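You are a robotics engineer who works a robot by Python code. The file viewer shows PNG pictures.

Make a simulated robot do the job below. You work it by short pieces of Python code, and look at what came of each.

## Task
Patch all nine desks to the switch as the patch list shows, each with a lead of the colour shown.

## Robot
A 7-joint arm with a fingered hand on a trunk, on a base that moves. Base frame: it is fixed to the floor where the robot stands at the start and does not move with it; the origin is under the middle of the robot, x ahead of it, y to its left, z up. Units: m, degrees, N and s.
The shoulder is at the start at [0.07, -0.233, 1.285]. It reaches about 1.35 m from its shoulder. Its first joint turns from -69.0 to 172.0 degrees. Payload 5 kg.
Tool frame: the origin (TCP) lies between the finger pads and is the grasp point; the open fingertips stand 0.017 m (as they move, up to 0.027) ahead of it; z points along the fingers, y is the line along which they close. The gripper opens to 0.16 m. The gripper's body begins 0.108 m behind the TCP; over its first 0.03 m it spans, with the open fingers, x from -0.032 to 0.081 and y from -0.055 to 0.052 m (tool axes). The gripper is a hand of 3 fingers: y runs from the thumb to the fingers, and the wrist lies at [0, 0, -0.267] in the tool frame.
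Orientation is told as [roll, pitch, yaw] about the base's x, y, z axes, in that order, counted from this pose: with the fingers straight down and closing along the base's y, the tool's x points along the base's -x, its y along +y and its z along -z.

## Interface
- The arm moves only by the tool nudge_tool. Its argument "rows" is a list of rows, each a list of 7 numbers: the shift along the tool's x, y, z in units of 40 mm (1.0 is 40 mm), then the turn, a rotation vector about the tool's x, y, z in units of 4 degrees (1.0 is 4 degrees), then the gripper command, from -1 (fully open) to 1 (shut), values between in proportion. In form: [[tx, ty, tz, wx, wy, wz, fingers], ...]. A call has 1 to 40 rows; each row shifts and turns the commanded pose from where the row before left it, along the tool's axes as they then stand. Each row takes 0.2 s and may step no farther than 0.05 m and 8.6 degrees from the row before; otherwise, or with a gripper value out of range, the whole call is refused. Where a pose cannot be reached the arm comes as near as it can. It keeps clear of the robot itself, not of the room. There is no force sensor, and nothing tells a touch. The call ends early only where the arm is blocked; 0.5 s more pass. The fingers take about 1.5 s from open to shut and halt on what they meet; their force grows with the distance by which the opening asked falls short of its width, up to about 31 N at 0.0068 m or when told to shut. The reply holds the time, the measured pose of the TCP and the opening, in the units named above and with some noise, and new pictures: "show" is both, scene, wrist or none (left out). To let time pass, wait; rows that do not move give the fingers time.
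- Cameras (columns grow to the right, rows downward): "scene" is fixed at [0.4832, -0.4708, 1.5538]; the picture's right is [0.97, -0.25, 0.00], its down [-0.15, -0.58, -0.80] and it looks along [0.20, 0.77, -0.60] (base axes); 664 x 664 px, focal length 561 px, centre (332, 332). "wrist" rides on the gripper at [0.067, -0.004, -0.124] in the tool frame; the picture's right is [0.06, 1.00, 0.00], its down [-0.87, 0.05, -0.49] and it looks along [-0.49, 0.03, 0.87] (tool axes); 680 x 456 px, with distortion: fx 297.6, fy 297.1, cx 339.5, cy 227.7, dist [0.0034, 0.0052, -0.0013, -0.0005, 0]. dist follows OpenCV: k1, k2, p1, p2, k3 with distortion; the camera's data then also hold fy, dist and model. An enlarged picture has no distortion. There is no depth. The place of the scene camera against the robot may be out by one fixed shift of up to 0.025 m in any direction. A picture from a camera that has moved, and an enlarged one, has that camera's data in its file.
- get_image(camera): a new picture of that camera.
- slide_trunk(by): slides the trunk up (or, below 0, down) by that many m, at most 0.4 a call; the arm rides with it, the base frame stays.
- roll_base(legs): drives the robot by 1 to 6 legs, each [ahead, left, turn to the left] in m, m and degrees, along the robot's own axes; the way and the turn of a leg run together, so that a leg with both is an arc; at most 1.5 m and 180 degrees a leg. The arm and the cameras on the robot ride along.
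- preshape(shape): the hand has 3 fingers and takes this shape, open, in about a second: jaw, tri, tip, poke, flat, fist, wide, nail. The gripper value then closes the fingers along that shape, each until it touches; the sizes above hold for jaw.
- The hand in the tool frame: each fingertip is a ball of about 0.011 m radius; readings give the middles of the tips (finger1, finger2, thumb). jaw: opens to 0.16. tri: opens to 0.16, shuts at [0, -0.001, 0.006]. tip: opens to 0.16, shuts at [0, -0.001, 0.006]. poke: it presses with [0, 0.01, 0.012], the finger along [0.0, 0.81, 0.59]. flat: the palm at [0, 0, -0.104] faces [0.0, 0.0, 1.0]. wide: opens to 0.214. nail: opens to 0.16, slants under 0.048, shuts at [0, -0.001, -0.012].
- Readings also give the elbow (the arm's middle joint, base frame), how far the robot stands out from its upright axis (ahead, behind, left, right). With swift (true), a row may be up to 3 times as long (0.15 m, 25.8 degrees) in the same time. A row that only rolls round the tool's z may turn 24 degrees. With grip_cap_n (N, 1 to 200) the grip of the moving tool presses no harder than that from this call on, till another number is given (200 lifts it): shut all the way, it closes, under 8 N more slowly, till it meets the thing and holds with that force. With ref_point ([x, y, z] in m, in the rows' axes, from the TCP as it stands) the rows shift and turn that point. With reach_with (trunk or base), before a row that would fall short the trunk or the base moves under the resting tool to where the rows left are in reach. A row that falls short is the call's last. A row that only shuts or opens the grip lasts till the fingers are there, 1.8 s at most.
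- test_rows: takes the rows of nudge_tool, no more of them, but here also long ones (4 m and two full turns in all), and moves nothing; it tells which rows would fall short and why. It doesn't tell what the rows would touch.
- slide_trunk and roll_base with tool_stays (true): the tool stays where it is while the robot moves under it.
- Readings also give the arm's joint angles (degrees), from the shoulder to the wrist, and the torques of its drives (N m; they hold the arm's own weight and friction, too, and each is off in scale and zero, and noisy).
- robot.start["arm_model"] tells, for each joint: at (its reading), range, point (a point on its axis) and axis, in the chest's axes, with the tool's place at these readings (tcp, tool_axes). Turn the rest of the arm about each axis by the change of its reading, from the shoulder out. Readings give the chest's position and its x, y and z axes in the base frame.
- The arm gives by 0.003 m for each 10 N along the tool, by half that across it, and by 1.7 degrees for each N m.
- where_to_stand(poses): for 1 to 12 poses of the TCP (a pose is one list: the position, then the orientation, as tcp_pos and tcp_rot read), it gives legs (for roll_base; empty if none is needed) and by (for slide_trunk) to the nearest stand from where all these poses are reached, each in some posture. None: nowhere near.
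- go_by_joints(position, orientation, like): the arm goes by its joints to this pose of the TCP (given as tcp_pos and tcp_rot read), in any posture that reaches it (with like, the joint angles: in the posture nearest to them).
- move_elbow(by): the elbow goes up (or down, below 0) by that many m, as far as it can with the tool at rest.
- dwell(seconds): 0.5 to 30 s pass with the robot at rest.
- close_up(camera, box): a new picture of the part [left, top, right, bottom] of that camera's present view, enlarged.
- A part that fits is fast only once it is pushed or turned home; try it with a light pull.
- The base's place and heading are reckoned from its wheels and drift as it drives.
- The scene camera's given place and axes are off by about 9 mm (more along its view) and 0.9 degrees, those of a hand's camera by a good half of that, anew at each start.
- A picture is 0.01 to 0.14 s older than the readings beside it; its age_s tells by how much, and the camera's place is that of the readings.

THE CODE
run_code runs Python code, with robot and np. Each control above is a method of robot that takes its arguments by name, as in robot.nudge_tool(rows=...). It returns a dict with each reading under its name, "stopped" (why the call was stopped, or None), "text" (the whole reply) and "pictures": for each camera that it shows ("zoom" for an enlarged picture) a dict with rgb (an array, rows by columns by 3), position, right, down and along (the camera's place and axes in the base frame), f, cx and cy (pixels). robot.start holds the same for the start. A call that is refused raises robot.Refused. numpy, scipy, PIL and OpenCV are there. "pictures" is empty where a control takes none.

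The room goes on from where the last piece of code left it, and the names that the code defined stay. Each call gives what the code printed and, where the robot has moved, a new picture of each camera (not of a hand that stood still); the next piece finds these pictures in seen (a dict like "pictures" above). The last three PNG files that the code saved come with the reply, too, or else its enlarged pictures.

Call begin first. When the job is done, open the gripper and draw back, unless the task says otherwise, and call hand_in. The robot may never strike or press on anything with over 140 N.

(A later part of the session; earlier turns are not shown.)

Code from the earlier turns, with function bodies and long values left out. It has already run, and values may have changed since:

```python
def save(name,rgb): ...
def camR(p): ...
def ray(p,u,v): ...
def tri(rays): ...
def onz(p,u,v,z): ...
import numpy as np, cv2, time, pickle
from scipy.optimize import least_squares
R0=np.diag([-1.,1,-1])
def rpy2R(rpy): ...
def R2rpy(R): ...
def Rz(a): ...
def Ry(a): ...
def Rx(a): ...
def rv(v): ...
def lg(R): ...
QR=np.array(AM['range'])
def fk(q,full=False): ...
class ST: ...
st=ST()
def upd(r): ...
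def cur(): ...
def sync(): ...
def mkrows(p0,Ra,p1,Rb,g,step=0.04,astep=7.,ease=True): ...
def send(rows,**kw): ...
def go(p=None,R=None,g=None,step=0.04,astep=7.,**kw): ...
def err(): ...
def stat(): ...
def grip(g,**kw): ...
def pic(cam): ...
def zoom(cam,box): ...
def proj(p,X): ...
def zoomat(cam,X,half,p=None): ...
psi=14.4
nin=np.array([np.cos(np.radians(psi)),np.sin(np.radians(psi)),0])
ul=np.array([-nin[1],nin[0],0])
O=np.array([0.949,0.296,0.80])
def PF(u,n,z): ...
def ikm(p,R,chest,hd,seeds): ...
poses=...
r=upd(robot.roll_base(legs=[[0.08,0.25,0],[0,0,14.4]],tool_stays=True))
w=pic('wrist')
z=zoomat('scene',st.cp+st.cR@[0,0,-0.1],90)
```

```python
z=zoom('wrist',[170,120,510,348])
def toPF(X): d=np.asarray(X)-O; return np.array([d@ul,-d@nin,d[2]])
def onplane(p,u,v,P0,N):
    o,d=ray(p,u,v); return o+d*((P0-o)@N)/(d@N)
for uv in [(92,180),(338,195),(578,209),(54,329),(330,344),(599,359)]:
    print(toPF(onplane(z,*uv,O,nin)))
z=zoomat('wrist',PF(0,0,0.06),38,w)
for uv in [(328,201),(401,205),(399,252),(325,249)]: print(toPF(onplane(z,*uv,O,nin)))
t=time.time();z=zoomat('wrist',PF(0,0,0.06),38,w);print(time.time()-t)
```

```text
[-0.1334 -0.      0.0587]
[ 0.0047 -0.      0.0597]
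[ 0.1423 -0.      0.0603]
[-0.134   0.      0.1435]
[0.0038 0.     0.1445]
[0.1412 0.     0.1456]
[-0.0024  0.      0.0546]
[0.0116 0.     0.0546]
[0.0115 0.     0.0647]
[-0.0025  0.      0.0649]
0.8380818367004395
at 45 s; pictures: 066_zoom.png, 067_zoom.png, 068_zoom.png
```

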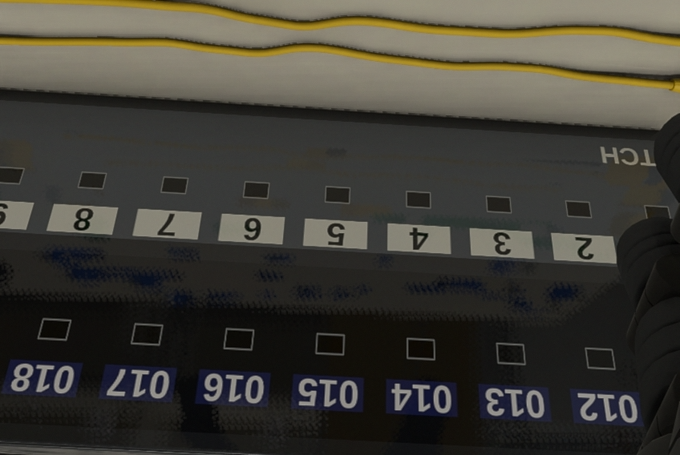

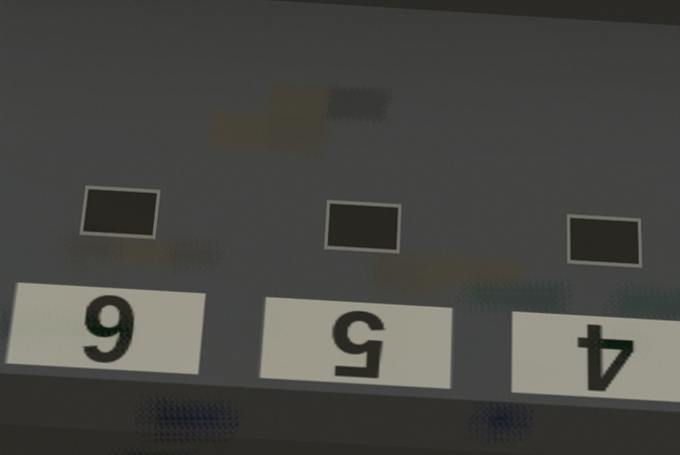

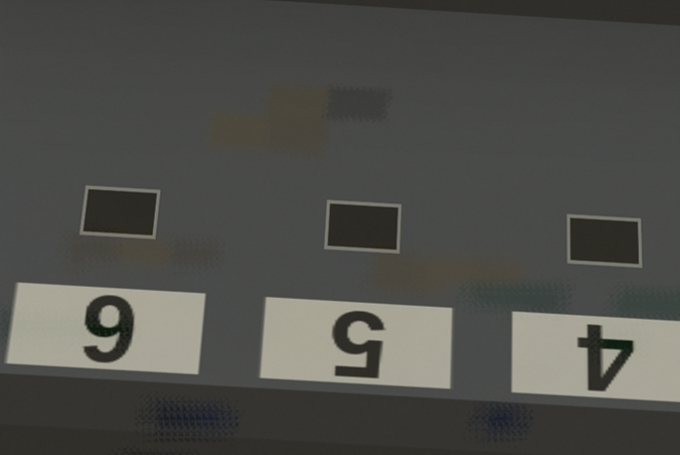

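```python
def rectify(p,C,ea,eb,ha,hb,s):
    # image of plane through C; columns along ea, rows along eb; s px per m
    a=np.arange(-int(ha*s),int(ha*s)+1)/s;b=np.arange(-int(hb*s),int(hb*s)+1)/s
    A,B=np.meshgrid(a,b);X=C+A.reshape(-1,1)*ea+B.reshape(-1,1)*eb
    uv=proj(p,X).astype(np.float32)
    return cv2.remap(p['rgb'],uv[:,0].reshape(A.shape),uv[:,1].reshape(A.shape),cv2.INTER_LINEAR),a,b
EZ=np.array([0,0,1.])
def socktpl(s,w=0.014,h=0.0102):
    a=np.arange(-int(0.0095*s),int(0.0095*s)+1)/s;b=np.arange(-int(0.0075*s),int(0.0075*s)+1)/s
    A,B=np.meshgrid(a,b);d=np.maximum(np.abs(A)-w/2,np.abs(B)-h/2)
    return np.exp(-d**2/(2*0.0004**2)).astype(np.float32)
def findsock(p,C,srch=0.010):
    s=8000;im,a,b=rectify(p,C,-ul,-EZ,0.0095+srch,0.0075+srch,s)
    g=im.astype(np.float32).mean(2);g=cv2.GaussianBlur(g,(0,0),1.0)
    g=cv2.morphologyEx(g,cv2.MORPH_TOPHAT,np.ones((15,15),np.uint8))
    T=socktpl(s);m=cv2.matchTemplate(g,T,cv2.TM_CCOEFF_NORMED)
    _,sc,_,(x,y)=cv2.minMaxLoc(m)
    if not(0<x<m.shape[1]-1 and 0<y<m.shape[0]-1): return None,0
    dx=0.5*(m[y,x-1]-m[y,x+1])/(m[y,x-1]-2*m[y,x]+m[y,x+1]);dy=0.5*(m[y-1,x]-m[y+1,x])/(m[y-1,x]-2*m[y,x]+m[y+1,x])
    aa=a[0]+(x+dx+T.shape[1]//2)/s;bb=b[0]+(y+dy+T.shape[0]//2)/s
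    return C-ul*aa-EZ*bb,sc
def sock0(row,k): return PF(0.0045+0.046*(5-k),0,0.06+0.085*row)
def nopix(p): return {a:b for a,b in p.items() if a!='rgb'}
def sights(cam,half=38,srch=0.012):
    w=pic(cam);H,W=w['rgb'].shape[:2];out=[];zs=[]
    for row in(0,1):
        for k in range(1,10):
            C=sock0(row,k);u,v=proj(w,C)[0]
            if not(25<u<W-25 and 20<v<H-20) or (C-w['position'])@w['along']<0.05: continue
            cs=np.array([C+ul*a+EZ*b for a in(-.017,.017) for b in(-.015,.015)]);zz=None
            for z in zs:
                q=proj(z,cs)
                if (q>0).all() and (q[:,0]<z['rgb'].shape[1]).all() and (q[:,1]<z['rgb'].shape[0]).all(): zz=z
            if zz is None: zz=zoomat(cam,C-0.02*ul,half,w);zs.append(zz)
            X,sc=findsock(zz,C,srch)
            if sc>0.6:
                c=(X-zz['position'])@camR(zz);out.append((row,k,c[0]/c[2],c[1]/c[2],sc,np.array(zz['position']),camR(zz)))
    return dict(obs=out,w=w,r=st.r,cam=cam)
VIEWS=[]
v=sights('wrist',50);VIEWS.append(v)
for o in v['obs']: print(o[:2],round(o[4],2),toPF(onplane(dict(position=o[5],right=o[6][:,0],down=o[6][:,1],along=o[6][:,2],f=1,cx=0,cy=0),o[2],o[3],O,nin)))
print(nopix(v['w']))
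save('a.png',v['w']['rgb'])
```

```text
(0, 1) 0.68 [ 0.1886 -0.      0.0607]
(0, 2) 0.88 [ 0.1424 -0.      0.0604]
(0, 3) 0.87 [ 0.0964 -0.      0.0601]
(0, 4) 0.87 [0.0504 0.     0.0598]
(0, 5) 0.86 [0.0044 0.     0.0595]
(0, 6) 0.86 [-0.0416  0.      0.0593]
(0, 7) 0.86 [-0.0874  0.      0.059 ]
(0, 8) 0.85 [-0.1333 -0.      0.0588]
(0, 9) 0.85 [-0.1791 -0.      0.0585]
(1, 2) 0.89 [ 0.1417 -0.      0.1454]
(1, 3) 0.89 [ 0.0958 -0.      0.1451]
(1, 4) 0.9 [ 0.0498 -0.      0.1448]
(1, 5) 0.89 [0.0038 0.     0.1445]
(1, 6) 0.89 [-0.0421 -0.      0.1442]
(1, 7) 0.88 [-0.088  0.     0.144]
(1, 8) 0.88 [-0.1338 -0.      0.1437]
(1, 9) 0.88 [-0.1796  0.      0.1434]
{'position': array([0.661 , 0.2183, 1.0148]), 'right': array([-0.2949,  0.9548, -0.0361]), 'down': array([0.4031, 0.1585, 0.9013]), 'along': array([ 0.8664,  0.2512, -0.4316]), 'f': 297.6, 'cx': 339.5, 'cy': 227.7, 'fy': 297.1, 'dist': array([ 0.0034,  0.0052, -0.0013, -0.0005,  0.    ]), 'model': 'radial', 'age_s': 0.044}
at 45 s; pictures: a.png
```

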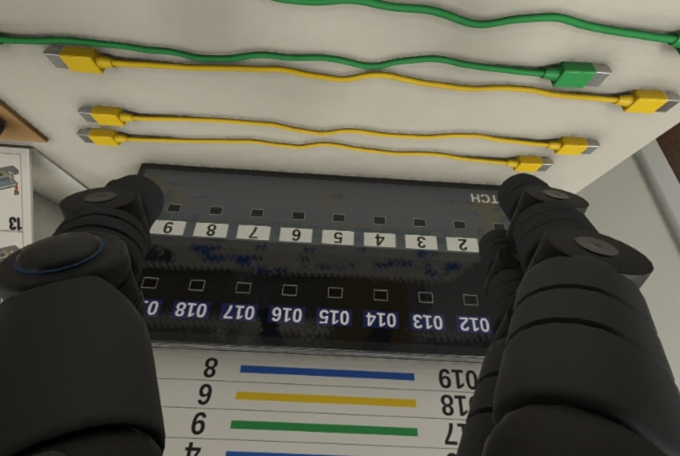

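```python
def HR(yaw,tilt,roll=0): return Rz(psi+yaw)@Ry(-tilt)@Rx(roll)@R0
def settle(t=0.5): return upd(robot.dwell(seconds=t))
plan=[(0,0.16,0.15,0,30,25),(0,0.16,0.15,0,30,-25),(0.15,0.17,0.12,-35,20,0),(0.12,0.09,0.08,0,10,0),(0,0.09,0.15,0,10,0),(-0.12,0.09,0.08,0,10,0),(-0.15,0.17,0.12,35,20,0),(-0.1,0.2,0.1,70,0,0),(0,0.22,0.08,0,0,0),(0.1,0.2,0.1,-70,0,0),(0,0.2,0.13,0,45,0),(0,0.09,0.10,0,25,0)]
for u,n,z,y,t,ro in plan:
    go(PF(u,n,z),HR(y,t,ro));settle();stat()
    v=sights('wrist',60);VIEWS.append(v);print('   ',len(v['obs']))
save('a.png',np.vstack([np.hstack([cv2.resize(VIEWS[1+i*4+j]['w']['rgb'],(340,228)) for j in range(4)]) for i in range(3)]))
```

```text
t 47.5 pos [0.7917, 0.2548, 0.9512] rot [25.2, -30.0, 14.2] gap 0.1588 err [-2.3 -1.4  1.2] [ 0.17  0.04 -0.1 ] q [90.4, 57.7, -120.3, 124.9, -24.5, -25.6, 41.5] chest [0.0901, 0.2444, 1.4331]
    14
t 50.2 pos [0.7922, 0.2566, 0.9516] rot [-25.1, -29.9, 14.6] gap 0.1588 err [-1.8  0.4  1.6] [-0.11  0.08  0.15] q [101.3, 11.6, -131.9, 118.7, -84.2, -28.5, 117.9] chest [0.091, 0.2491, 1.4326]
    13
t 52.2 pos [0.7455, 0.3992, 0.9209] rot [0.3, -20.2, -20.6] gap 0.1588 err [-1.5  0.2  0.9] [ 0.19 -0.29  0.1 ] q [100.0, 8.6, -125.8, 111.5, -68.9, -17.3, 136.3] chest [0.0903, 0.2505, 1.4382]
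    17
t 54.6 pos [0.8308, 0.3906, 0.8808] rot [0.1, -10.2, 14.3] gap 0.1588 err [-1.2  0.8  0.8] [ 0.14 -0.17 -0.08] q [96.5, 19.7, -124.6, 101.6, -55.3, -10.5, 79.7] chest [0.0905, 0.2488, 1.4323]
    5
t 56.5 pos [0.8613, 0.2741, 0.9507] rot [0.0, -10.2, 14.3] gap 0.1588 err [-0.5  0.5  0.7] [ 0.05 -0.19 -0.1 ] q [101.5, 33.2, -122.7, 108.2, -59.0, -8.8, 72.2] chest [0.09, 0.2465, 1.4312]
    11
t 58.4 pos [0.8911, 0.158, 0.8799] rot [0.0, -10.2, 14.3] gap 0.1588 err [-0.6  0.6 -0.1] [ 0.05 -0.19 -0.1 ] q [93.7, 43.8, -122.1, 104.1, -55.1, -13.3, 57.5] chest [0.0908, 0.2453, 1.4435]
    4
t 60.7 pos [0.8204, 0.1085, 0.9199] rot [0.0, -20.1, 49.3] gap 0.1588 err [-1.2  0.1 -0.1] [ 0.08 -0.07 -0.1 ] q [94.2, 61.4, -120.8, 118.5, -45.1, -17.0, 14.2] chest [0.0886, 0.2446, 1.4437]
    18
t 63.0 pos [0.7785, 0.15, 0.8998] rot [0.0, -0.1, 84.3] gap 0.1588 err [-1.7  0.6 -0.2] [ 0.1  -0.01 -0.1 ] q [95.8, 44.4, -123.4, 113.3, -61.3, -7.6, -4.2] chest [0.089, 0.2465, 1.4487]
    2
t 66.1 pos [0.7365, 0.2414, 0.879] rot [0.2, 0.0, 14.4] gap 0.1588 err [ 0.6  0.1 -1. ] [ 0.19  0.05 -0.  ] q [90.5, 37.2, -115.8, 115.0, -66.3, -10.3, 75.5] chest [0.09, 0.2462, 1.4297]
    6
t 69.0 pos [0.7297, 0.3435, 0.9012] rot [0.0, 0.0, -55.4] gap 0.1588 err [-0.7  0.4  1.2] [0.  0.  0.2] q [86.1, 28.3, -106.9, 110.1, -73.6, -9.9, 150.6] chest [0.0889, 0.2471, 1.4345]
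    3
t 73.3 pos [0.7542, 0.2464, 0.9318] rot [0.2, -45.1, 14.3] gap 0.1588 err [-1.1  0.1  1.8] [ 0.16 -0.06  0.04] q [88.5, 37.0, -125.1, 131.8, -60.5, -69.4, 87.5] chest [0.0896, 0.2471, 1.4372]
    17
t 75.8 pos [0.8622, 0.2731, 0.9004] rot [0.2, -24.8, 14.3] gap 0.1588 err [ 0.4 -0.5  0.4] [ 0.13  0.24 -0.02] q [92.8, 36.8, -120.3, 113.1, -54.2, -32.7, 70.4] chest [0.0899, 0.2469, 1.4335]
    11
at 76 s; pictures: scene, wrist, a.png
```

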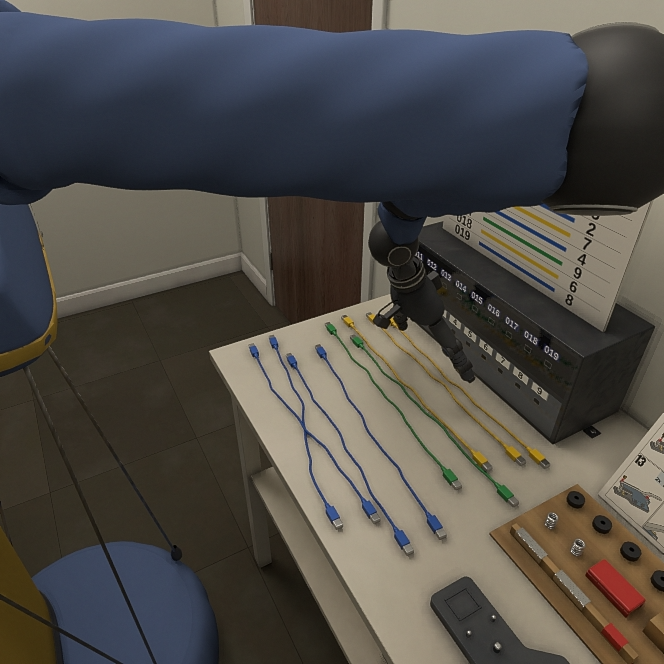

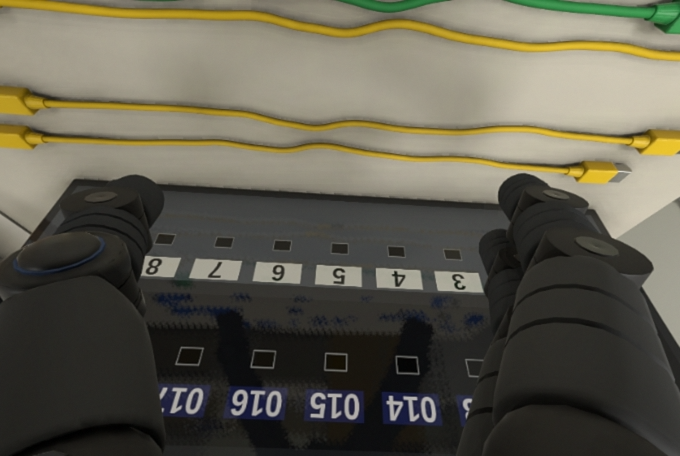

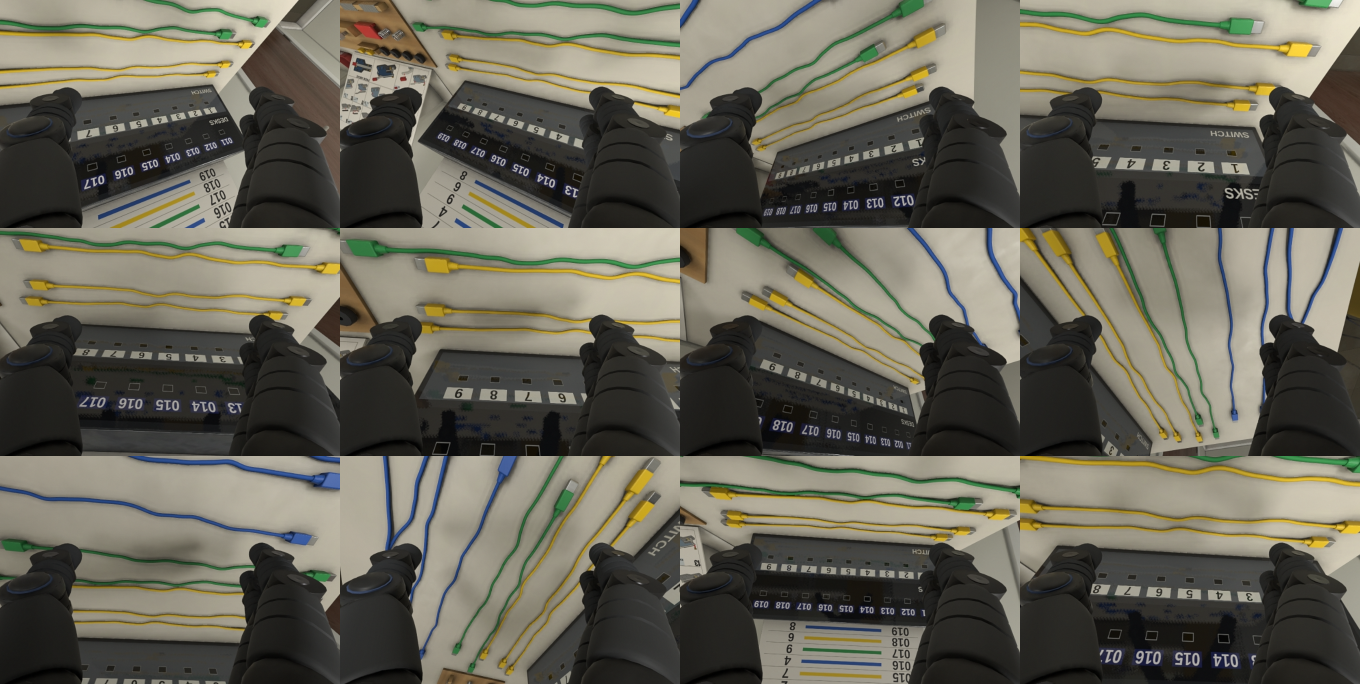

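```python
def sockm(x,row,k):
    Rp=Rz(psi+x[9])@Ry(x[10])@Rx(x[11]); return O+x[6:9]*1e-3+Rp@np.array([0,(5-k)*x[12]*1e-3,row*x[13]*1e-3])+[0,0,0.06]
def res(x,views,tiltw=1):
    out=[];dR=rv(np.radians(x[3:6]))
    for v in views:
        for row,k,a,b,sc,P,R in v['obs']:
            c=(sockm(x,row,k)-(P+R@x[:3]*1e-3))@(R@dR)
            out+= [(c[0]-a*c[2])*1e3,(c[1]-b*c[2])*1e3]
    return np.array(out+[x[10]*tiltw,x[11]*tiltw])
x0=np.r_[np.zeros(12),46,85]
for tw in(0.01,100):
    o=least_squares(res,x0,args=(VIEWS,tw),loss='soft_l1',f_scale=0.3);print(o.x,np.sqrt(np.mean(o.fun**2)))
    print('sd',np.sqrt(np.diag(np.linalg.inv(o.jac.T@o.jac)))*0.3)
    for v in VIEWS:
        e=res(o.x,[v])[:-2].reshape(-1,2);print(len(e),e.mean(0).round(2),e.std(0).round(2))
XC=o.x
```

```text
[ 6.581   0.1034  1.048  -0.4911 -0.0166 -0.7047  0.3371 10.9599 -0.5819  0.6277 -0.3129 -0.0597 46.1619 85.226 ] 0.6194334240233323
sd [0.3989 0.2306 0.184  0.0324 0.0459 0.0338 0.1414 0.2389 0.1949 0.0547 0.0998 0.0381 0.0329 0.1115]
17 [-0.3  -1.54] [0.25 0.19]
14 [-0.02 -0.88] [0.22 0.08]
13 [-0.22  0.27] [0.18 0.28]
17 [0.52 0.45] [0.23 0.12]
5 [-0.49  0.64] [0.11 0.05]
11 [ 0.24 -0.01] [0.15 0.08]
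4 [-0.06 -0.2 ] [0.03 0.01]
18 [0.04 0.23] [0.19 0.26]
2 [ 0.24 -0.2 ] [0.02 0.19]
6 [-0.55 -1.25] [0.44 0.27]
3 [-0.58  0.8 ] [0.45 0.13]
17 [-0.12  0.23] [0.15 0.08]
11 [ 1.09 -0.18] [0.18 0.1 ]
[ 6.3821  0.1379  0.998  -0.487   0.0226 -0.6767  0.1848 10.9231 -0.5047  0.6665 -0.0003 -0.0004 46.1711 85.1259] 0.6231660639957903
sd [0.3941 0.2426 0.1894 0.0329 0.0424 0.0299 0.1398 0.2314 0.2024 0.0529 0.003  0.003  0.0336 0.1024]
17 [-0.33 -1.53] [0.29 0.2 ]
14 [-0.04 -0.82] [0.27 0.08]
13 [-0.22  0.24] [0.14 0.27]
17 [0.59 0.48] [0.19 0.15]
5 [-0.41  0.64] [0.03 0.04]
11 [0.26 0.  ] [0.15 0.09]
4 [ 0.01 -0.32] [0.04 0.01]
18 [0.02 0.21] [0.25 0.23]
2 [0.41 0.03] [0.03 0.16]
6 [-0.44 -1.27] [0.4  0.26]
3 [-0.63  0.65] [0.44 0.15]
17 [-0.16  0.23] [0.18 0.06]
11 [ 1.13 -0.2 ] [0.22 0.09]
at 76 s; pictures: none, as the robot has not moved
```

```python
o=least_squares(lambda y:res(np.r_[y,0,0,46,85],VIEWS),np.zeros(10),loss='soft_l1',f_scale=0.5);print(o.x,np.sqrt(np.mean(o.fun**2)))
XC=np.r_[o.x,0,0,46,85]
O_old,psi_old=O.copy(),psi
O=O+XC[6:9]*1e-3;psi=psi+XC[9]
nin=np.array([np.cos(np.radians(psi)),np.sin(np.radians(psi)),0]);ul=np.array([-nin[1],nin[0],0])
def sock0(row,k): return PF(0.046*(5-k),0,0.06+0.085*row)
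WDT=XC[:3]*1e-3;WDR=rv(np.radians(XC[3:6]))
def setcam(p,P,R):
    q=dict(p);q['position']=P;q['right'],q['down'],q['along']=R.T;return q
def fixw(p):
    R=camR(p);q=setcam(p,np.array(p['position'])+R@WDT,R@WDR);q['raw']=(np.array(p['position']),R);return q
def fixs(p): return p
def pic(cam):
    p=robot.get_image(camera=cam)['pictures'][cam];return fixw(p) if cam=='wrist' else fixs(p)
def zoom(cam,box):
    p=robot.close_up(camera=cam,box=[int(round(b)) for b in box])['pictures']['zoom'];return fixw(p) if cam=='wrist' else fixs(p)
print(O,psi)
w=pic('wrist');p,R=cur();print('mount',R.T@(w['position']-p),R.T@camR(w))
# blue4 left plug
B4=np.array([0.6776,0.4089+0.01,0.807]);print(toPF(B4))
PV=[]
for (dp,y,t) in [([0,0,0.06],90,-20),([0,0,0.05],90,20),([0,0,0.05],0,25),([0,0,0.06],0,-20)]:
    R=HR(y,t);go(B4+dp+R@[0,0,0.0],R);settle();stat()
    w=pic('wrist');z=zoomat('wrist',B4,45,w);PV.append(z)
save('a.png',np.vstack([np.hstack([PV[0]['rgb'],PV[1]['rgb']]),np.hstack([PV[2]['rgb'],PV[3]['rgb']])]))
```

```text
[ 6.2177  0.3617  1.5214 -0.5051  0.0246 -0.6744  0.0659 10.6791 -0.1083  0.6765] 0.6370751766830794
[0.9491 0.3067 0.7999] 15.076537183009084
mount [ 0.0672  0.0005 -0.123 ] [[ 0.0731 -0.862  -0.5016]
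 [ 0.9973  0.0649  0.0338]
 [ 0.0034 -0.5027  0.8644]]
[0.179  0.2329 0.0071]
t 80.0 pos [0.678, 0.4196, 0.8664] rot [-0.3, 19.7, 105.0] gap 0.1588 err [ 0.4  0.7 -0.6] [ 0.36 -0.19  0.03] q [94.5, -0.3, -126.5, 100.5, -72.9, 0.6, 8.3] chest [0.0888, 0.2507, 1.4414]
t 83.0 pos [0.6773, 0.4181, 0.8568] rot [-0.1, -20.0, 105.2] gap 0.1588 err [-0.3 -0.8 -0.2] [ 0.02 -0.09  0.09] q [88.4, 28.3, -121.1, 112.2, -40.7, -9.1, -13.8] chest [0.0903, 0.2476, 1.4428]
t 86.7 pos [0.677, 0.4173, 0.8569] rot [0.2, -25.0, 15.3] gap 0.1588 err [-0.6 -1.6 -0.1] [0.17 0.05 0.31] q [83.8, 15.3, -117.2, 118.1, -72.1, -43.3, 102.2] chest [0.0899, 0.2485, 1.4394]
t 89.3 pos [0.6769, 0.4184, 0.8669] rot [0.3, 19.8, 15.2] gap 0.1588 err [-0.7 -0.5 -0.1] [ 0.32 -0.12  0.02] q [85.1, 16.2, -111.5, 94.8, -71.7, 12.6, 77.0] chest [0.0904, 0.2488, 1.4399]
at 89 s; pictures: scene, wrist, a.png
```

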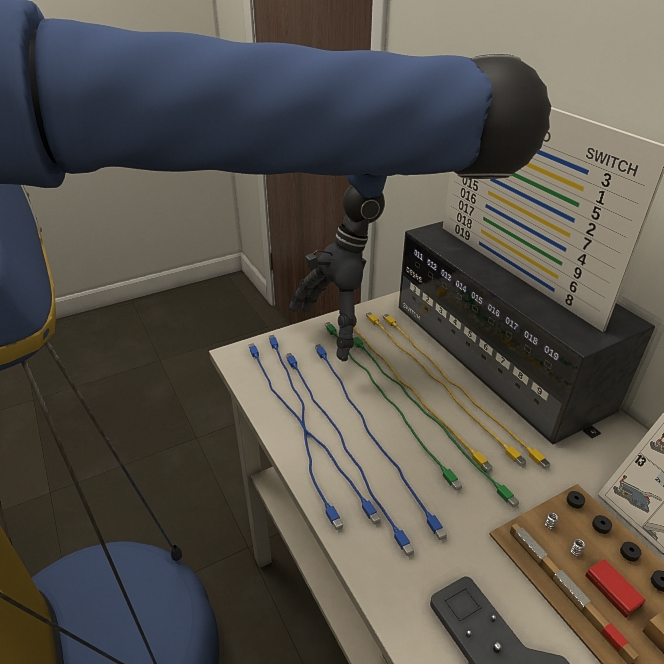

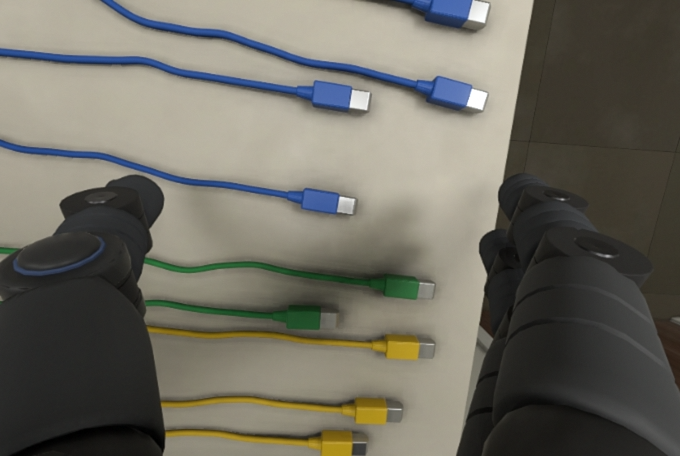

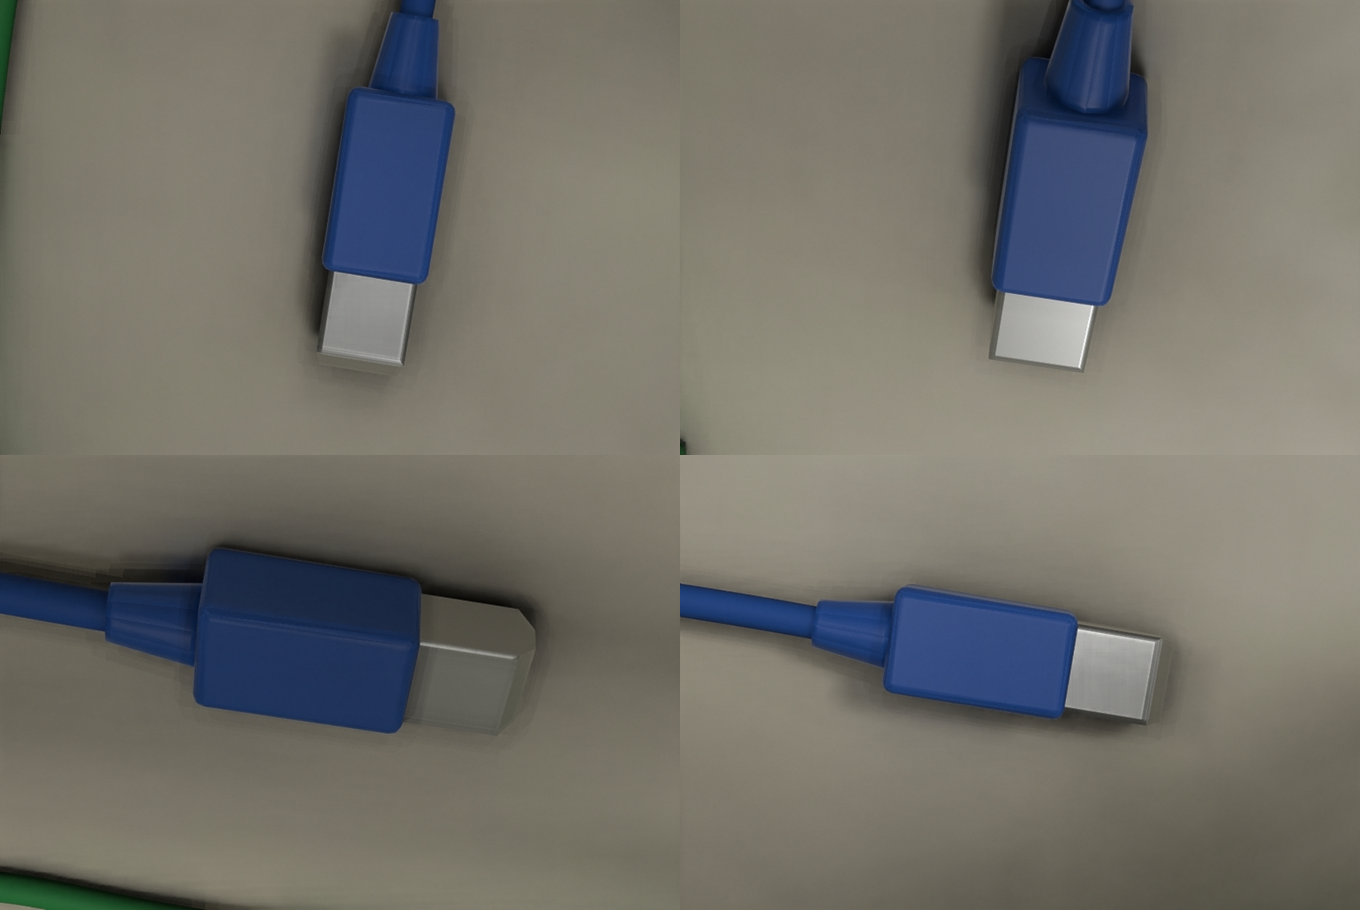

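```python
from scipy import ndimage as ndi
# plug frame: origin centre of body's front face, x forward (nose), y lateral, z up
def sph(n=60):
    i=np.arange(n)+0.5;ph=np.arccos(1-2*i/n);th=np.pi*(1+5**0.5)*i
    return np.r_[np.c_[np.cos(th)*np.sin(ph),np.sin(th)*np.sin(ph),np.cos(ph)],np.eye(3),-np.eye(3)]
SPH=sph(150)
def colourness(rgb,col):
    f=rgb.astype(np.float32);R,G,B=f[...,0],f[...,1],f[...,2];s=f.sum(2)+40
    if col=='b': return (B-R)/s/0.30
    if col=='g': return (G-R)/s/0.22
    return ((R+G)/2-B)/s/0.36
def body_corners(L,W,H,r): return np.array([[a,b,c] for a in(-r,-L+r) for b in(W/2-r,r-W/2) for c in(H/2-r,r-H/2)])
def contour(p,P,R,pts,spacing=6,minlen=0):
    X=P+pts@R.T;uv=proj(p,X);h=cv2.convexHull(uv.astype(np.float32),returnPoints=False)[:,0];cen=uv[h].mean(0)
    out=[];nor=[]
    for i,j in zip(h,np.roll(h,-1)):
        d=uv[j]-uv[i];l=np.linalg.norm(d)
        if l<max(minlen,1e-3): continue
        n=np.array([d[1],-d[0]])/l
        if n@(uv[i]-cen)<0:n=-n
        k=max(1,int(l/spacing))
        for t in (np.arange(k)+0.5)/k: out.append(pts[i]*(1-t)+pts[j]*t);nor.append(n)
    return np.array(out),np.array(nor)
def samp(img,uv): return ndi.map_coordinates(img,[uv[...,1],uv[...,0]],order=1,mode='nearest')
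def sdf(mask): return ndi.distance_transform_edt(~mask)-ndi.distance_transform_edt(mask)+np.where(mask,0.5,-0.5)
D=[ndi.gaussian_filter(sdf(ndi.binary_fill_holes(colourness(z['rgb'],'b')>0.4)),1) for z in PV]
def rs_(x,cs=None):
    P=B4+x[:3]*1e-3;R=Rz(psi+90+x[3])@Ry(x[4])@Rx(x[5]);L,W,H,r=x[6:10]*1e-3
    out=[]
    for i,z in enumerate(PV):
        C=body_corners(L,W,H,r);uv=proj(z,P+C@R.T)+x[10+2*i:12+2*i]
        dep=((P+C@R.T)-z['position'])@z['along']
        h=cv2.convexHull(uv.astype(np.float32),returnPoints=False)[:,0]
        e=[]
        for a,b in zip(h,np.roll(h,-1)):
            t=np.linspace(0,1,8)[:,None];q=uv[a]*(1-t)+uv[b]*t;rr=r*z['f']/(dep[a]*(1-t[:,0])+dep[b]*t[:,0])
            e+=list(samp(D[i],q)+rr)
        e=np.r_[e,np.zeros(64)][:64];out+=list(e)
    return np.r_[out,x[10:]*0.1,x[4:6]*2,(x[9]-1.5)*3]
x=np.r_[0,12,0,0,0,0,24,14,12,1.5,np.zeros(8)]
pts=[tri([ray(PV[0],375,276),ray(PV[1],372,299),ray(PV[2],411,227),ray(PV[3],390,215)])];print(pts)
x[:3]=(pts[0][0]-B4)*1e3-[0,0,6];x[3]=5
for fs in(5,1):
    o=least_squares(rs_,x,loss='cauchy',f_scale=fs);x=o.x;print(x)
P=B4+x[:3]*1e-3;R=Rz(psi+90+x[3]);print(P,toPF(P))
for nm,a in [('noseTL',[(0,318,351),(1,310,357),(3,466,268)]),('noseTR',[(0,404,364),(1,404,370),(3,481,183)]),('bootend',[(0,415,16),(2,108,156),(3,134,169)])]:
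    X,e=tri([ray(PV[i],u-x[10+2*i],v-x[11+2*i]) for i,u,v in a]);print(nm,R.T@(X-P)*1e3,np.array(e)*1e3)
Rp,Pp,xfit=R,P,x
```

```text
[(array([0.6721, 0.4243, 0.8108]), [np.float64(0.0014602712900175768), np.float64(0.00034142781614827304), np.float64(0.001135055542704731), np.float64(0.0015093526720219197)])]
[ -5.7773   5.6883  -0.9096  -4.9513  -0.2127  -0.2427  24.3608  13.4498  18.9411   6.7551   4.4912 -10.9265  -0.4489  -2.0352   8.4561   2.5456  -5.5262
  12.2773]
[ -5.8362   5.4549  -1.0037  -5.092    0.0303  -0.9637  23.102   13.527   19.3327   6.7604   3.5272 -10.8881  -0.8882  -3.5639   9.3597   4.1605  -5.4617
  13.0914]
[0.6718 0.4244 0.806 ] [0.1858 0.2371 0.0061]
noseTL [11.3248 -5.6218  3.6842] [0.1127 0.273  0.1822]
noseTR [11.3181  5.7549  3.6911] [0.1493 0.1472 0.023 ]
bootend [-33.4062   0.2285   0.3486] [0.2054 0.1351 0.1048]
at 89 s; pictures: none, as the robot has not moved
```

```python
x=xfit.copy();x[6:10]=24,14,12,1.3
f=lambda y: rs_(np.r_[y[:9],1.3,y[9:]])
y=np.r_[x[:9],x[10:]]
for fs in(3,1):
    o=least_squares(f,y,loss='cauchy',f_scale=fs);y=o.x;print(y)
x=np.r_[y[:9],1.3,y[9:]]
P=B4+x[:3]*1e-3;R=Rz(psi+90+x[3]);print(P,toPF(P))
def boxedges(x0,x1,w,h):
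    c=np.array([[a,b,cc] for a in(x0,x1) for b in(-w/2,w/2) for cc in(-h/2,h/2)])
    return [(c[i],c[j]) for i in range(8) for j in range(i) if bin(i^j).count('1')==1]
def overlay(p,P,R,dims=(0.024,0.014,0.012),nose=(0.0115,0.0117,0.0082),off=(0,0),im=None,colr=(255,0,0)):
    im=p['rgb'].copy() if im is None else im
    for a,b in boxedges(-dims[0],0,dims[1],dims[2])+boxedges(0,nose[0],nose[1],nose[2]):
        q=(proj(p,P+np.array([a,b])@R.T)+off)*16
        cv2.line(im,tuple(int(t) for t in q[0]),tuple(int(t) for t in q[1]),colr,1,cv2.LINE_AA,4)
    return im
ims=[overlay(z,P,R,x[6:9]*1e-3,off=x[10+2*i:12+2*i]) for i,z in enumerate(PV)]
save('a.png',np.vstack([np.hstack(ims[:2]),np.hstack(ims[2:])]))
```

```text
[ -6.4433   6.6128   0.2405  -5.3524   0.0397  -1.0398  23.3368  13.4582  11.2825   1.8441 -19.6321  -3.7782 -16.408   -3.9848  -0.2504 -14.3279  14.2968]
[ -6.1763   6.3006   1.8842  -5.3853   0.047   -1.3712  23.1533  13.2768  11.5618   2.8165 -18.3996  -1.8092 -23.9212  -0.1508 -11.1322 -11.4528  12.0148]
[0.6714 0.4252 0.8089] [0.1867 0.2373 0.009 ]
at 89 s; pictures: a.png
```

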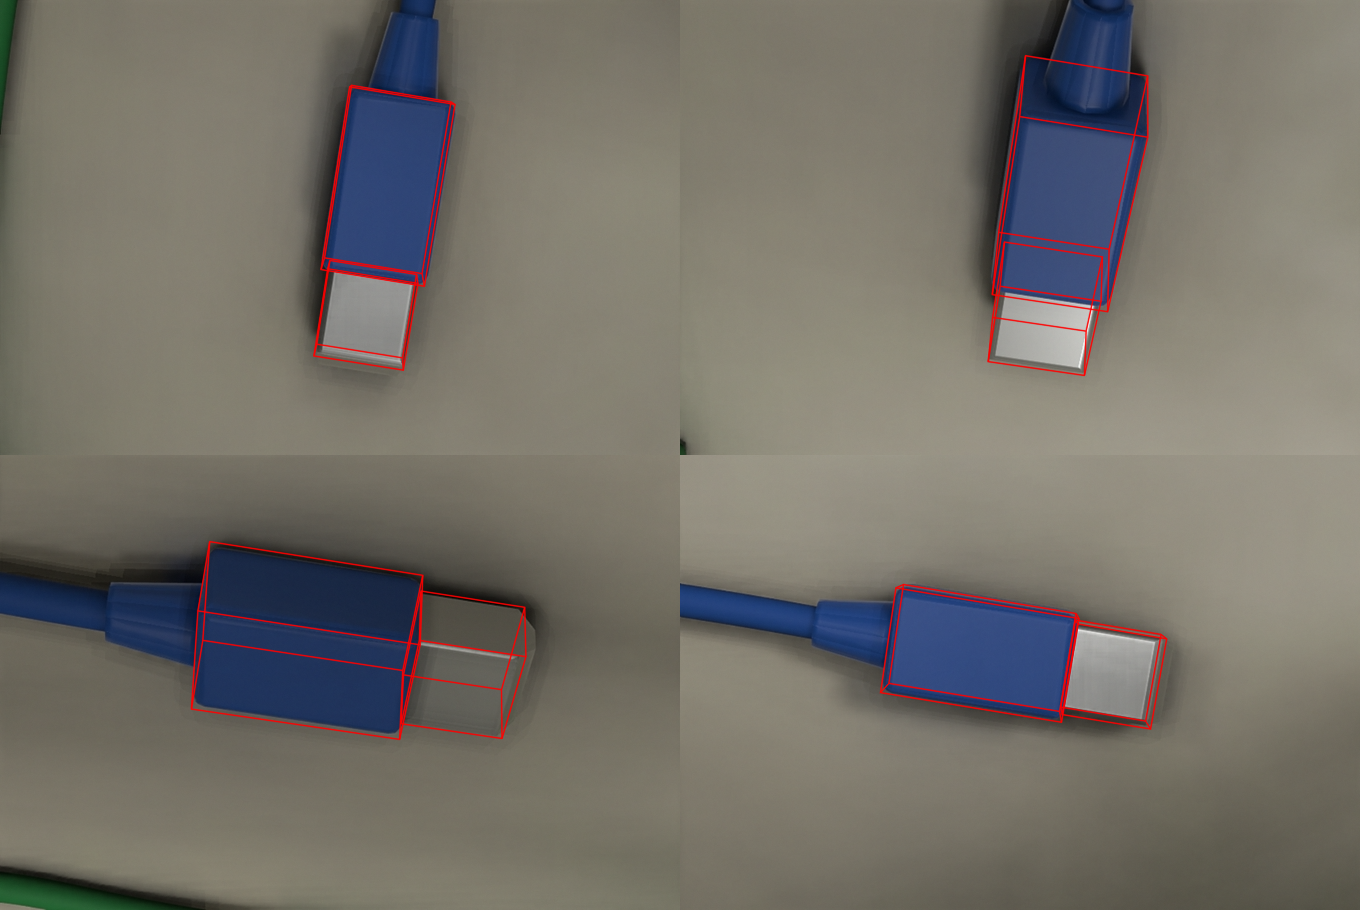

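```python
go(PF(-0.1,0.28,0.18),HR(60,-38));stat()
ims=[]
for sh in ['jaw','tri','tip']:
    upd(robot.preshape(shape=sh));print(sh)
    for g in [0.2,0.5,0.6,0.7,0.8,0.9,1.0]:
        grip(g,grip_cap_n=10);r=settle();print(' ',g,r['finger_gap'],r['fingertips'])
        if g in(0.6,0.8): ims.append(zoomat('scene',st.cp+st.cR@[0,0,-0.04],56)['rgb'])
grip(0.5)
ims=[cv2.resize(i,(500,500)) for i in ims]
save('a.png',np.vstack([np.hstack(ims[0::2]),np.hstack(ims[1::2])]))
```

```text
t 91.8 pos [0.7034, 0.136, 0.9806] rot [0.1, 37.5, 74.9] gap 0.1588 err [-1.3 -1.3  0.7] [ 0.5  -0.05 -0.24] q [108.6, 13.9, -140.8, 112.1, -75.3, 18.8, 23.6] chest [0.0912, 0.2481, 1.4431]
jaw
  0.2 0.0636 [[0.0163, 0.0425, 0.007], [-0.0158, 0.0417, 0.0054], [0.0002, -0.0437, 0.0046]]
  0.5 0.039 [[0.0147, 0.0298, 0.0063], [-0.0151, 0.03, 0.0074], [-0.0002, -0.0311, 0.0054]]
  0.6 0.0317 [[0.0149, 0.027, 0.0059], [-0.0154, 0.0271, 0.0062], [-0.0001, -0.0287, 0.0051]]
  0.7 0.025 [[0.0156, 0.0224, 0.006], [-0.015, 0.0227, 0.0057], [0.0005, -0.0245, 0.0054]]
  0.8 0.0159 [[0.0144, 0.0179, 0.0061], [-0.0141, 0.0188, 0.0058], [-0.0003, -0.0203, 0.0052]]
  0.9 0.0072 [[0.0153, 0.0134, 0.0062], [-0.0155, 0.0159, 0.007], [0.0001, -0.0163, 0.0047]]
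  1.0 0.0001 [[0.0148, 0.0046, 0.0053], [-0.0147, 0.0044, 0.006], [-0.0007, -0.006, 0.0042]]
tri
  0.2 0.064 [[0.015, 0.0431, 0.0054], [-0.0154, 0.0421, 0.0067], [0.0003, -0.0447, 0.0049]]
  0.5 0.0411 [[0.0148, 0.0299, 0.0061], [-0.0146, 0.031, 0.0056], [0.0002, -0.0323, 0.0046]]
  0.6 0.033 [[0.0147, 0.0268, 0.0057], [-0.0144, 0.0262, 0.0062], [-0.0005, -0.0278, 0.0043]]
  0.7 0.024 [[0.0152, 0.023, 0.0059], [-0.015, 0.0213, 0.0062], [0.0002, -0.0243, 0.0055]]
  0.8 0.0162 [[0.0148, 0.0185, 0.0057], [-0.0147, 0.0194, 0.0057], [-0.0002, -0.019, 0.0051]]
  0.9 0.0073 [[0.0147, 0.0154, 0.006], [-0.0141, 0.015, 0.0073], [0.0007, -0.0161, 0.0051]]
  1.0 0.0 [[0.0145, 0.005, 0.005], [-0.0148, 0.0051, 0.0054], [-0.0006, -0.0067, 0.0021]]
tip
  0.2 0.064 [[0.0151, 0.0419, 0.0059], [-0.0155, 0.0422, 0.0064], [-0.0005, -0.0429, 0.0051]]
  0.5 0.0407 [[0.0154, 0.0311, 0.0074], [-0.0147, 0.03, 0.0065], [-0.0001, -0.0313, 0.0051]]
  0.6 0.0315 [[0.0147, 0.0259, 0.006], [-0.0144, 0.0274, 0.0049], [-0.0001, -0.0281, 0.005]]
  0.7 0.0247 [[0.0155, 0.0231, 0.0058], [-0.0155, 0.0219, 0.0059], [0.0004, -0.023, 0.0052]]
  0.8 0.0151 [[0.0148, 0.017, 0.0064], [-0.0143, 0.0172, 0.0059], [0.0003, -0.0187, 0.0032]]
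  0.9 0.0077 [[0.0158, 0.0136, 0.0055], [-0.0155, 0.0142, 0.0062], [0.0001, -0.0166, 0.0051]]
  1.0 0.0 [[0.0149, 0.005, 0.0049], [-0.0151, 0.0047, 0.005], [0.0003, -0.0073, 0.0031]]
at 136 s; pictures: scene, wrist, a.png
```

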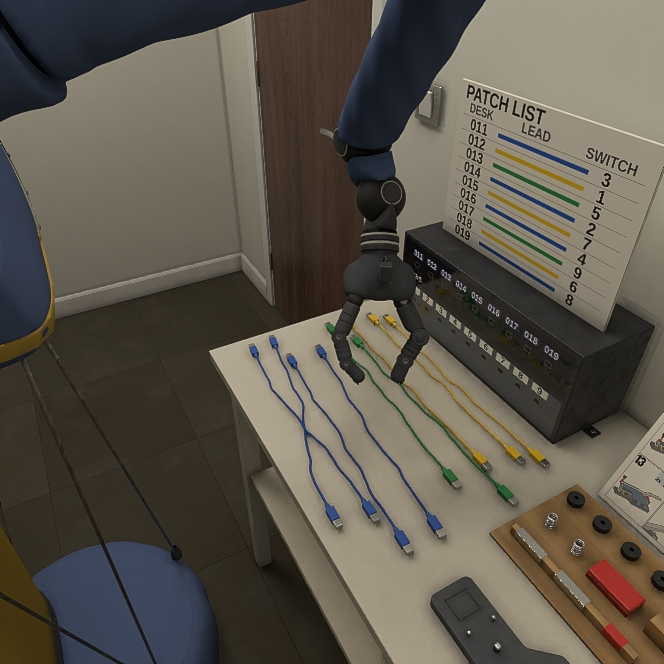

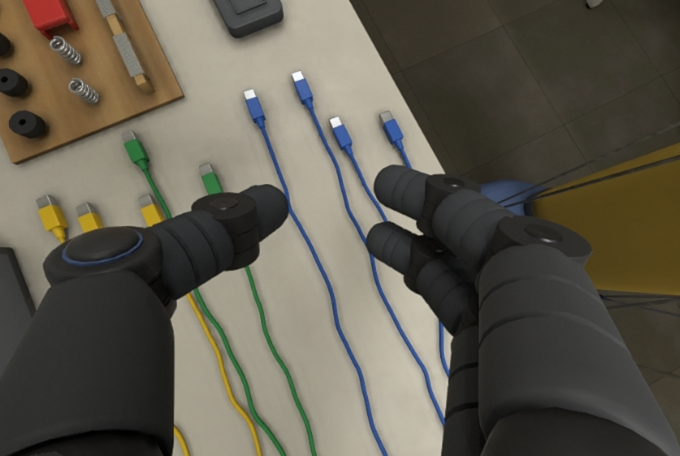

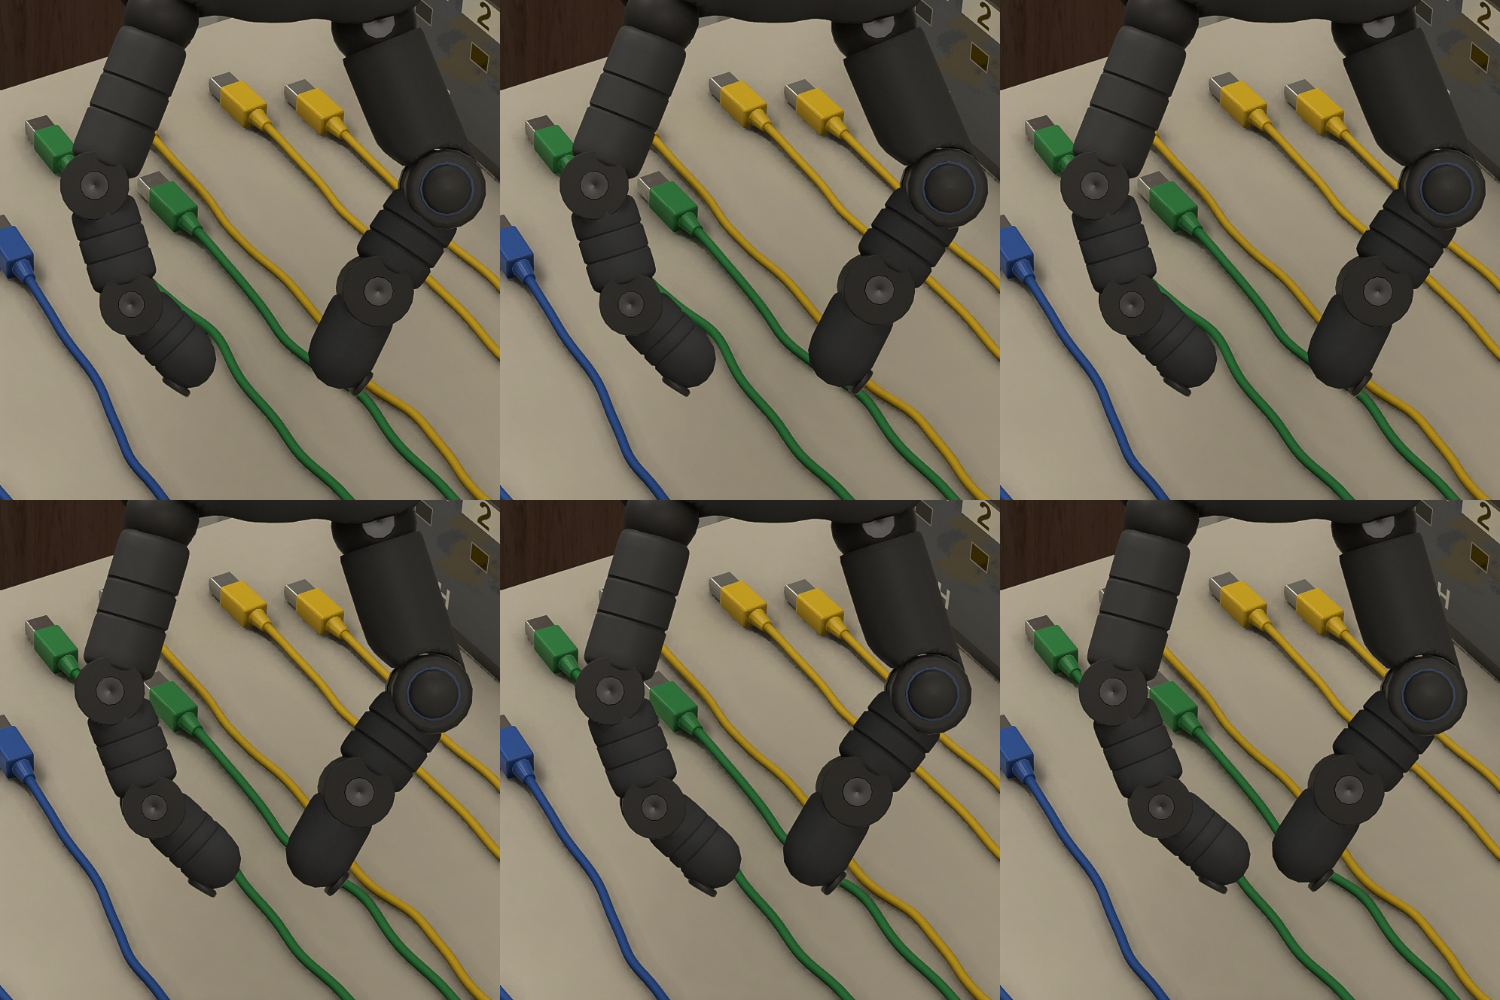

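```python
upd(robot.preshape(shape='jaw'));st.g=-1
go(PF(0,0.25,0.25),HR(0,0));settle();stat()
SV=sights('scene',55,0.02)
print(len(SV['obs']),[(o[0],o[1],round(o[4],2)) for o in SV['obs']])
def sres(x):
    out=[];dR=rv(np.radians(x[3:6]))
    for row,k,a,b,sc,P,R in SV['obs']:
        c=(sock0(row,k)-(P+x[:3]*1e-3))@(R@dR);out+=[(c[0]-a*c[2])*1e3/0.15,(c[1]-b*c[2])*1e3/0.15]
    return np.r_[out,x[:3]/20,x[3:]/1]
o=least_squares(sres,np.zeros(6),loss='soft_l1');print(o.x,o.fun*0.15)
print('sd',np.sqrt(np.diag(np.linalg.inv(o.jac.T@o.jac))))
SDT=o.x[:3]*1e-3;SDR=rv(np.radians(o.x[3:]))
def fixs(p):
    R=camR(p);q=setcam(p,np.array(p['position'])+SDT,R@SDR);q['raw']=(np.array(p['position']),R);return q
TZ=0.801
def planview(p,z=TZ+0.004,s=1600,u0=0,n0=0.2,hu=0.4,hn=0.28):
    C=PF(u0,n0,0);C[2]=z
    im,a,b=rectify(p,C,-ul,-nin,hu,hn,s);im=im.copy()
    for u in np.arange(-0.4,0.41,0.05):
        x=int(round((u0-u+hu)*s));cv2.line(im,(x,0),(x,12),(255,0,0),1);cv2.putText(im,'%d'%round(u*100),(x-8,26),0,0.45,(255,0,0),1)
        for n in np.arange(-0.05,0.5,0.05):
            y=int(round((n-n0+hn)*s));cv2.drawMarker(im,(x,y),(255,0,0),0,5)
            cv2.putText(im,'%d'%round(n*100),(2,y+4),0,0.45,(255,0,0),1)
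    return im
z=zoom('scene',[200,220,660,660]);save('a.png',planview(z))
w=pic('wrist');save('b.png',planview(w))
```

```text
t 140.2 pos [0.7084, 0.2416, 1.0507] rot [0.0, -0.1, 15.0] gap 0.1589 err [ 0.7 -0.1  0.8] [ 0.03 -0.1  -0.08] q [114.2, 34.9, -124.9, 126.3, -62.3, 3.9, 85.7] chest [0.0896, 0.2467, 1.4335]
18 [(0, 1, 0.84), (0, 2, 0.88), (0, 3, 0.85), (0, 4, 0.86), (0, 5, 0.83), (0, 6, 0.86), (0, 7, 0.83), (0, 8, 0.84), (0, 9, 0.83), (1, 1, 0.82), (1, 2, 0.83), (1, 3, 0.81), (1, 4, 0.82), (1, 5, 0.82), (1, 6, 0.82), (1, 7, 0.82), (1, 8, 0.82), (1, 9, 0.82)]
[-2.8926 -4.3114 -4.8813 -0.1686 -0.3464 -0.4306] [ 0.0021  0.0263 -0.0442 -0.0244  0.0364  0.0182  0.0018 -0.0015  0.036   0.0222  0.011  -0.0351 -0.0517 -0.0126  0.0212 -0.0241 -0.0089  0.0358 -0.0218
 -0.0259  0.0087  0.023  -0.0025 -0.0337  0.0213  0.0397 -0.0238 -0.0135  0.0421  0.0198 -0.0386 -0.0248  0.0213  0.0179 -0.0125 -0.0065 -0.0217 -0.0323
 -0.0366 -0.0253 -0.052  -0.0646]
sd [1.104  0.463  1.0096 0.0441 0.0509 0.0435]
at 140 s; pictures: scene, wrist, a.png, b.png
```

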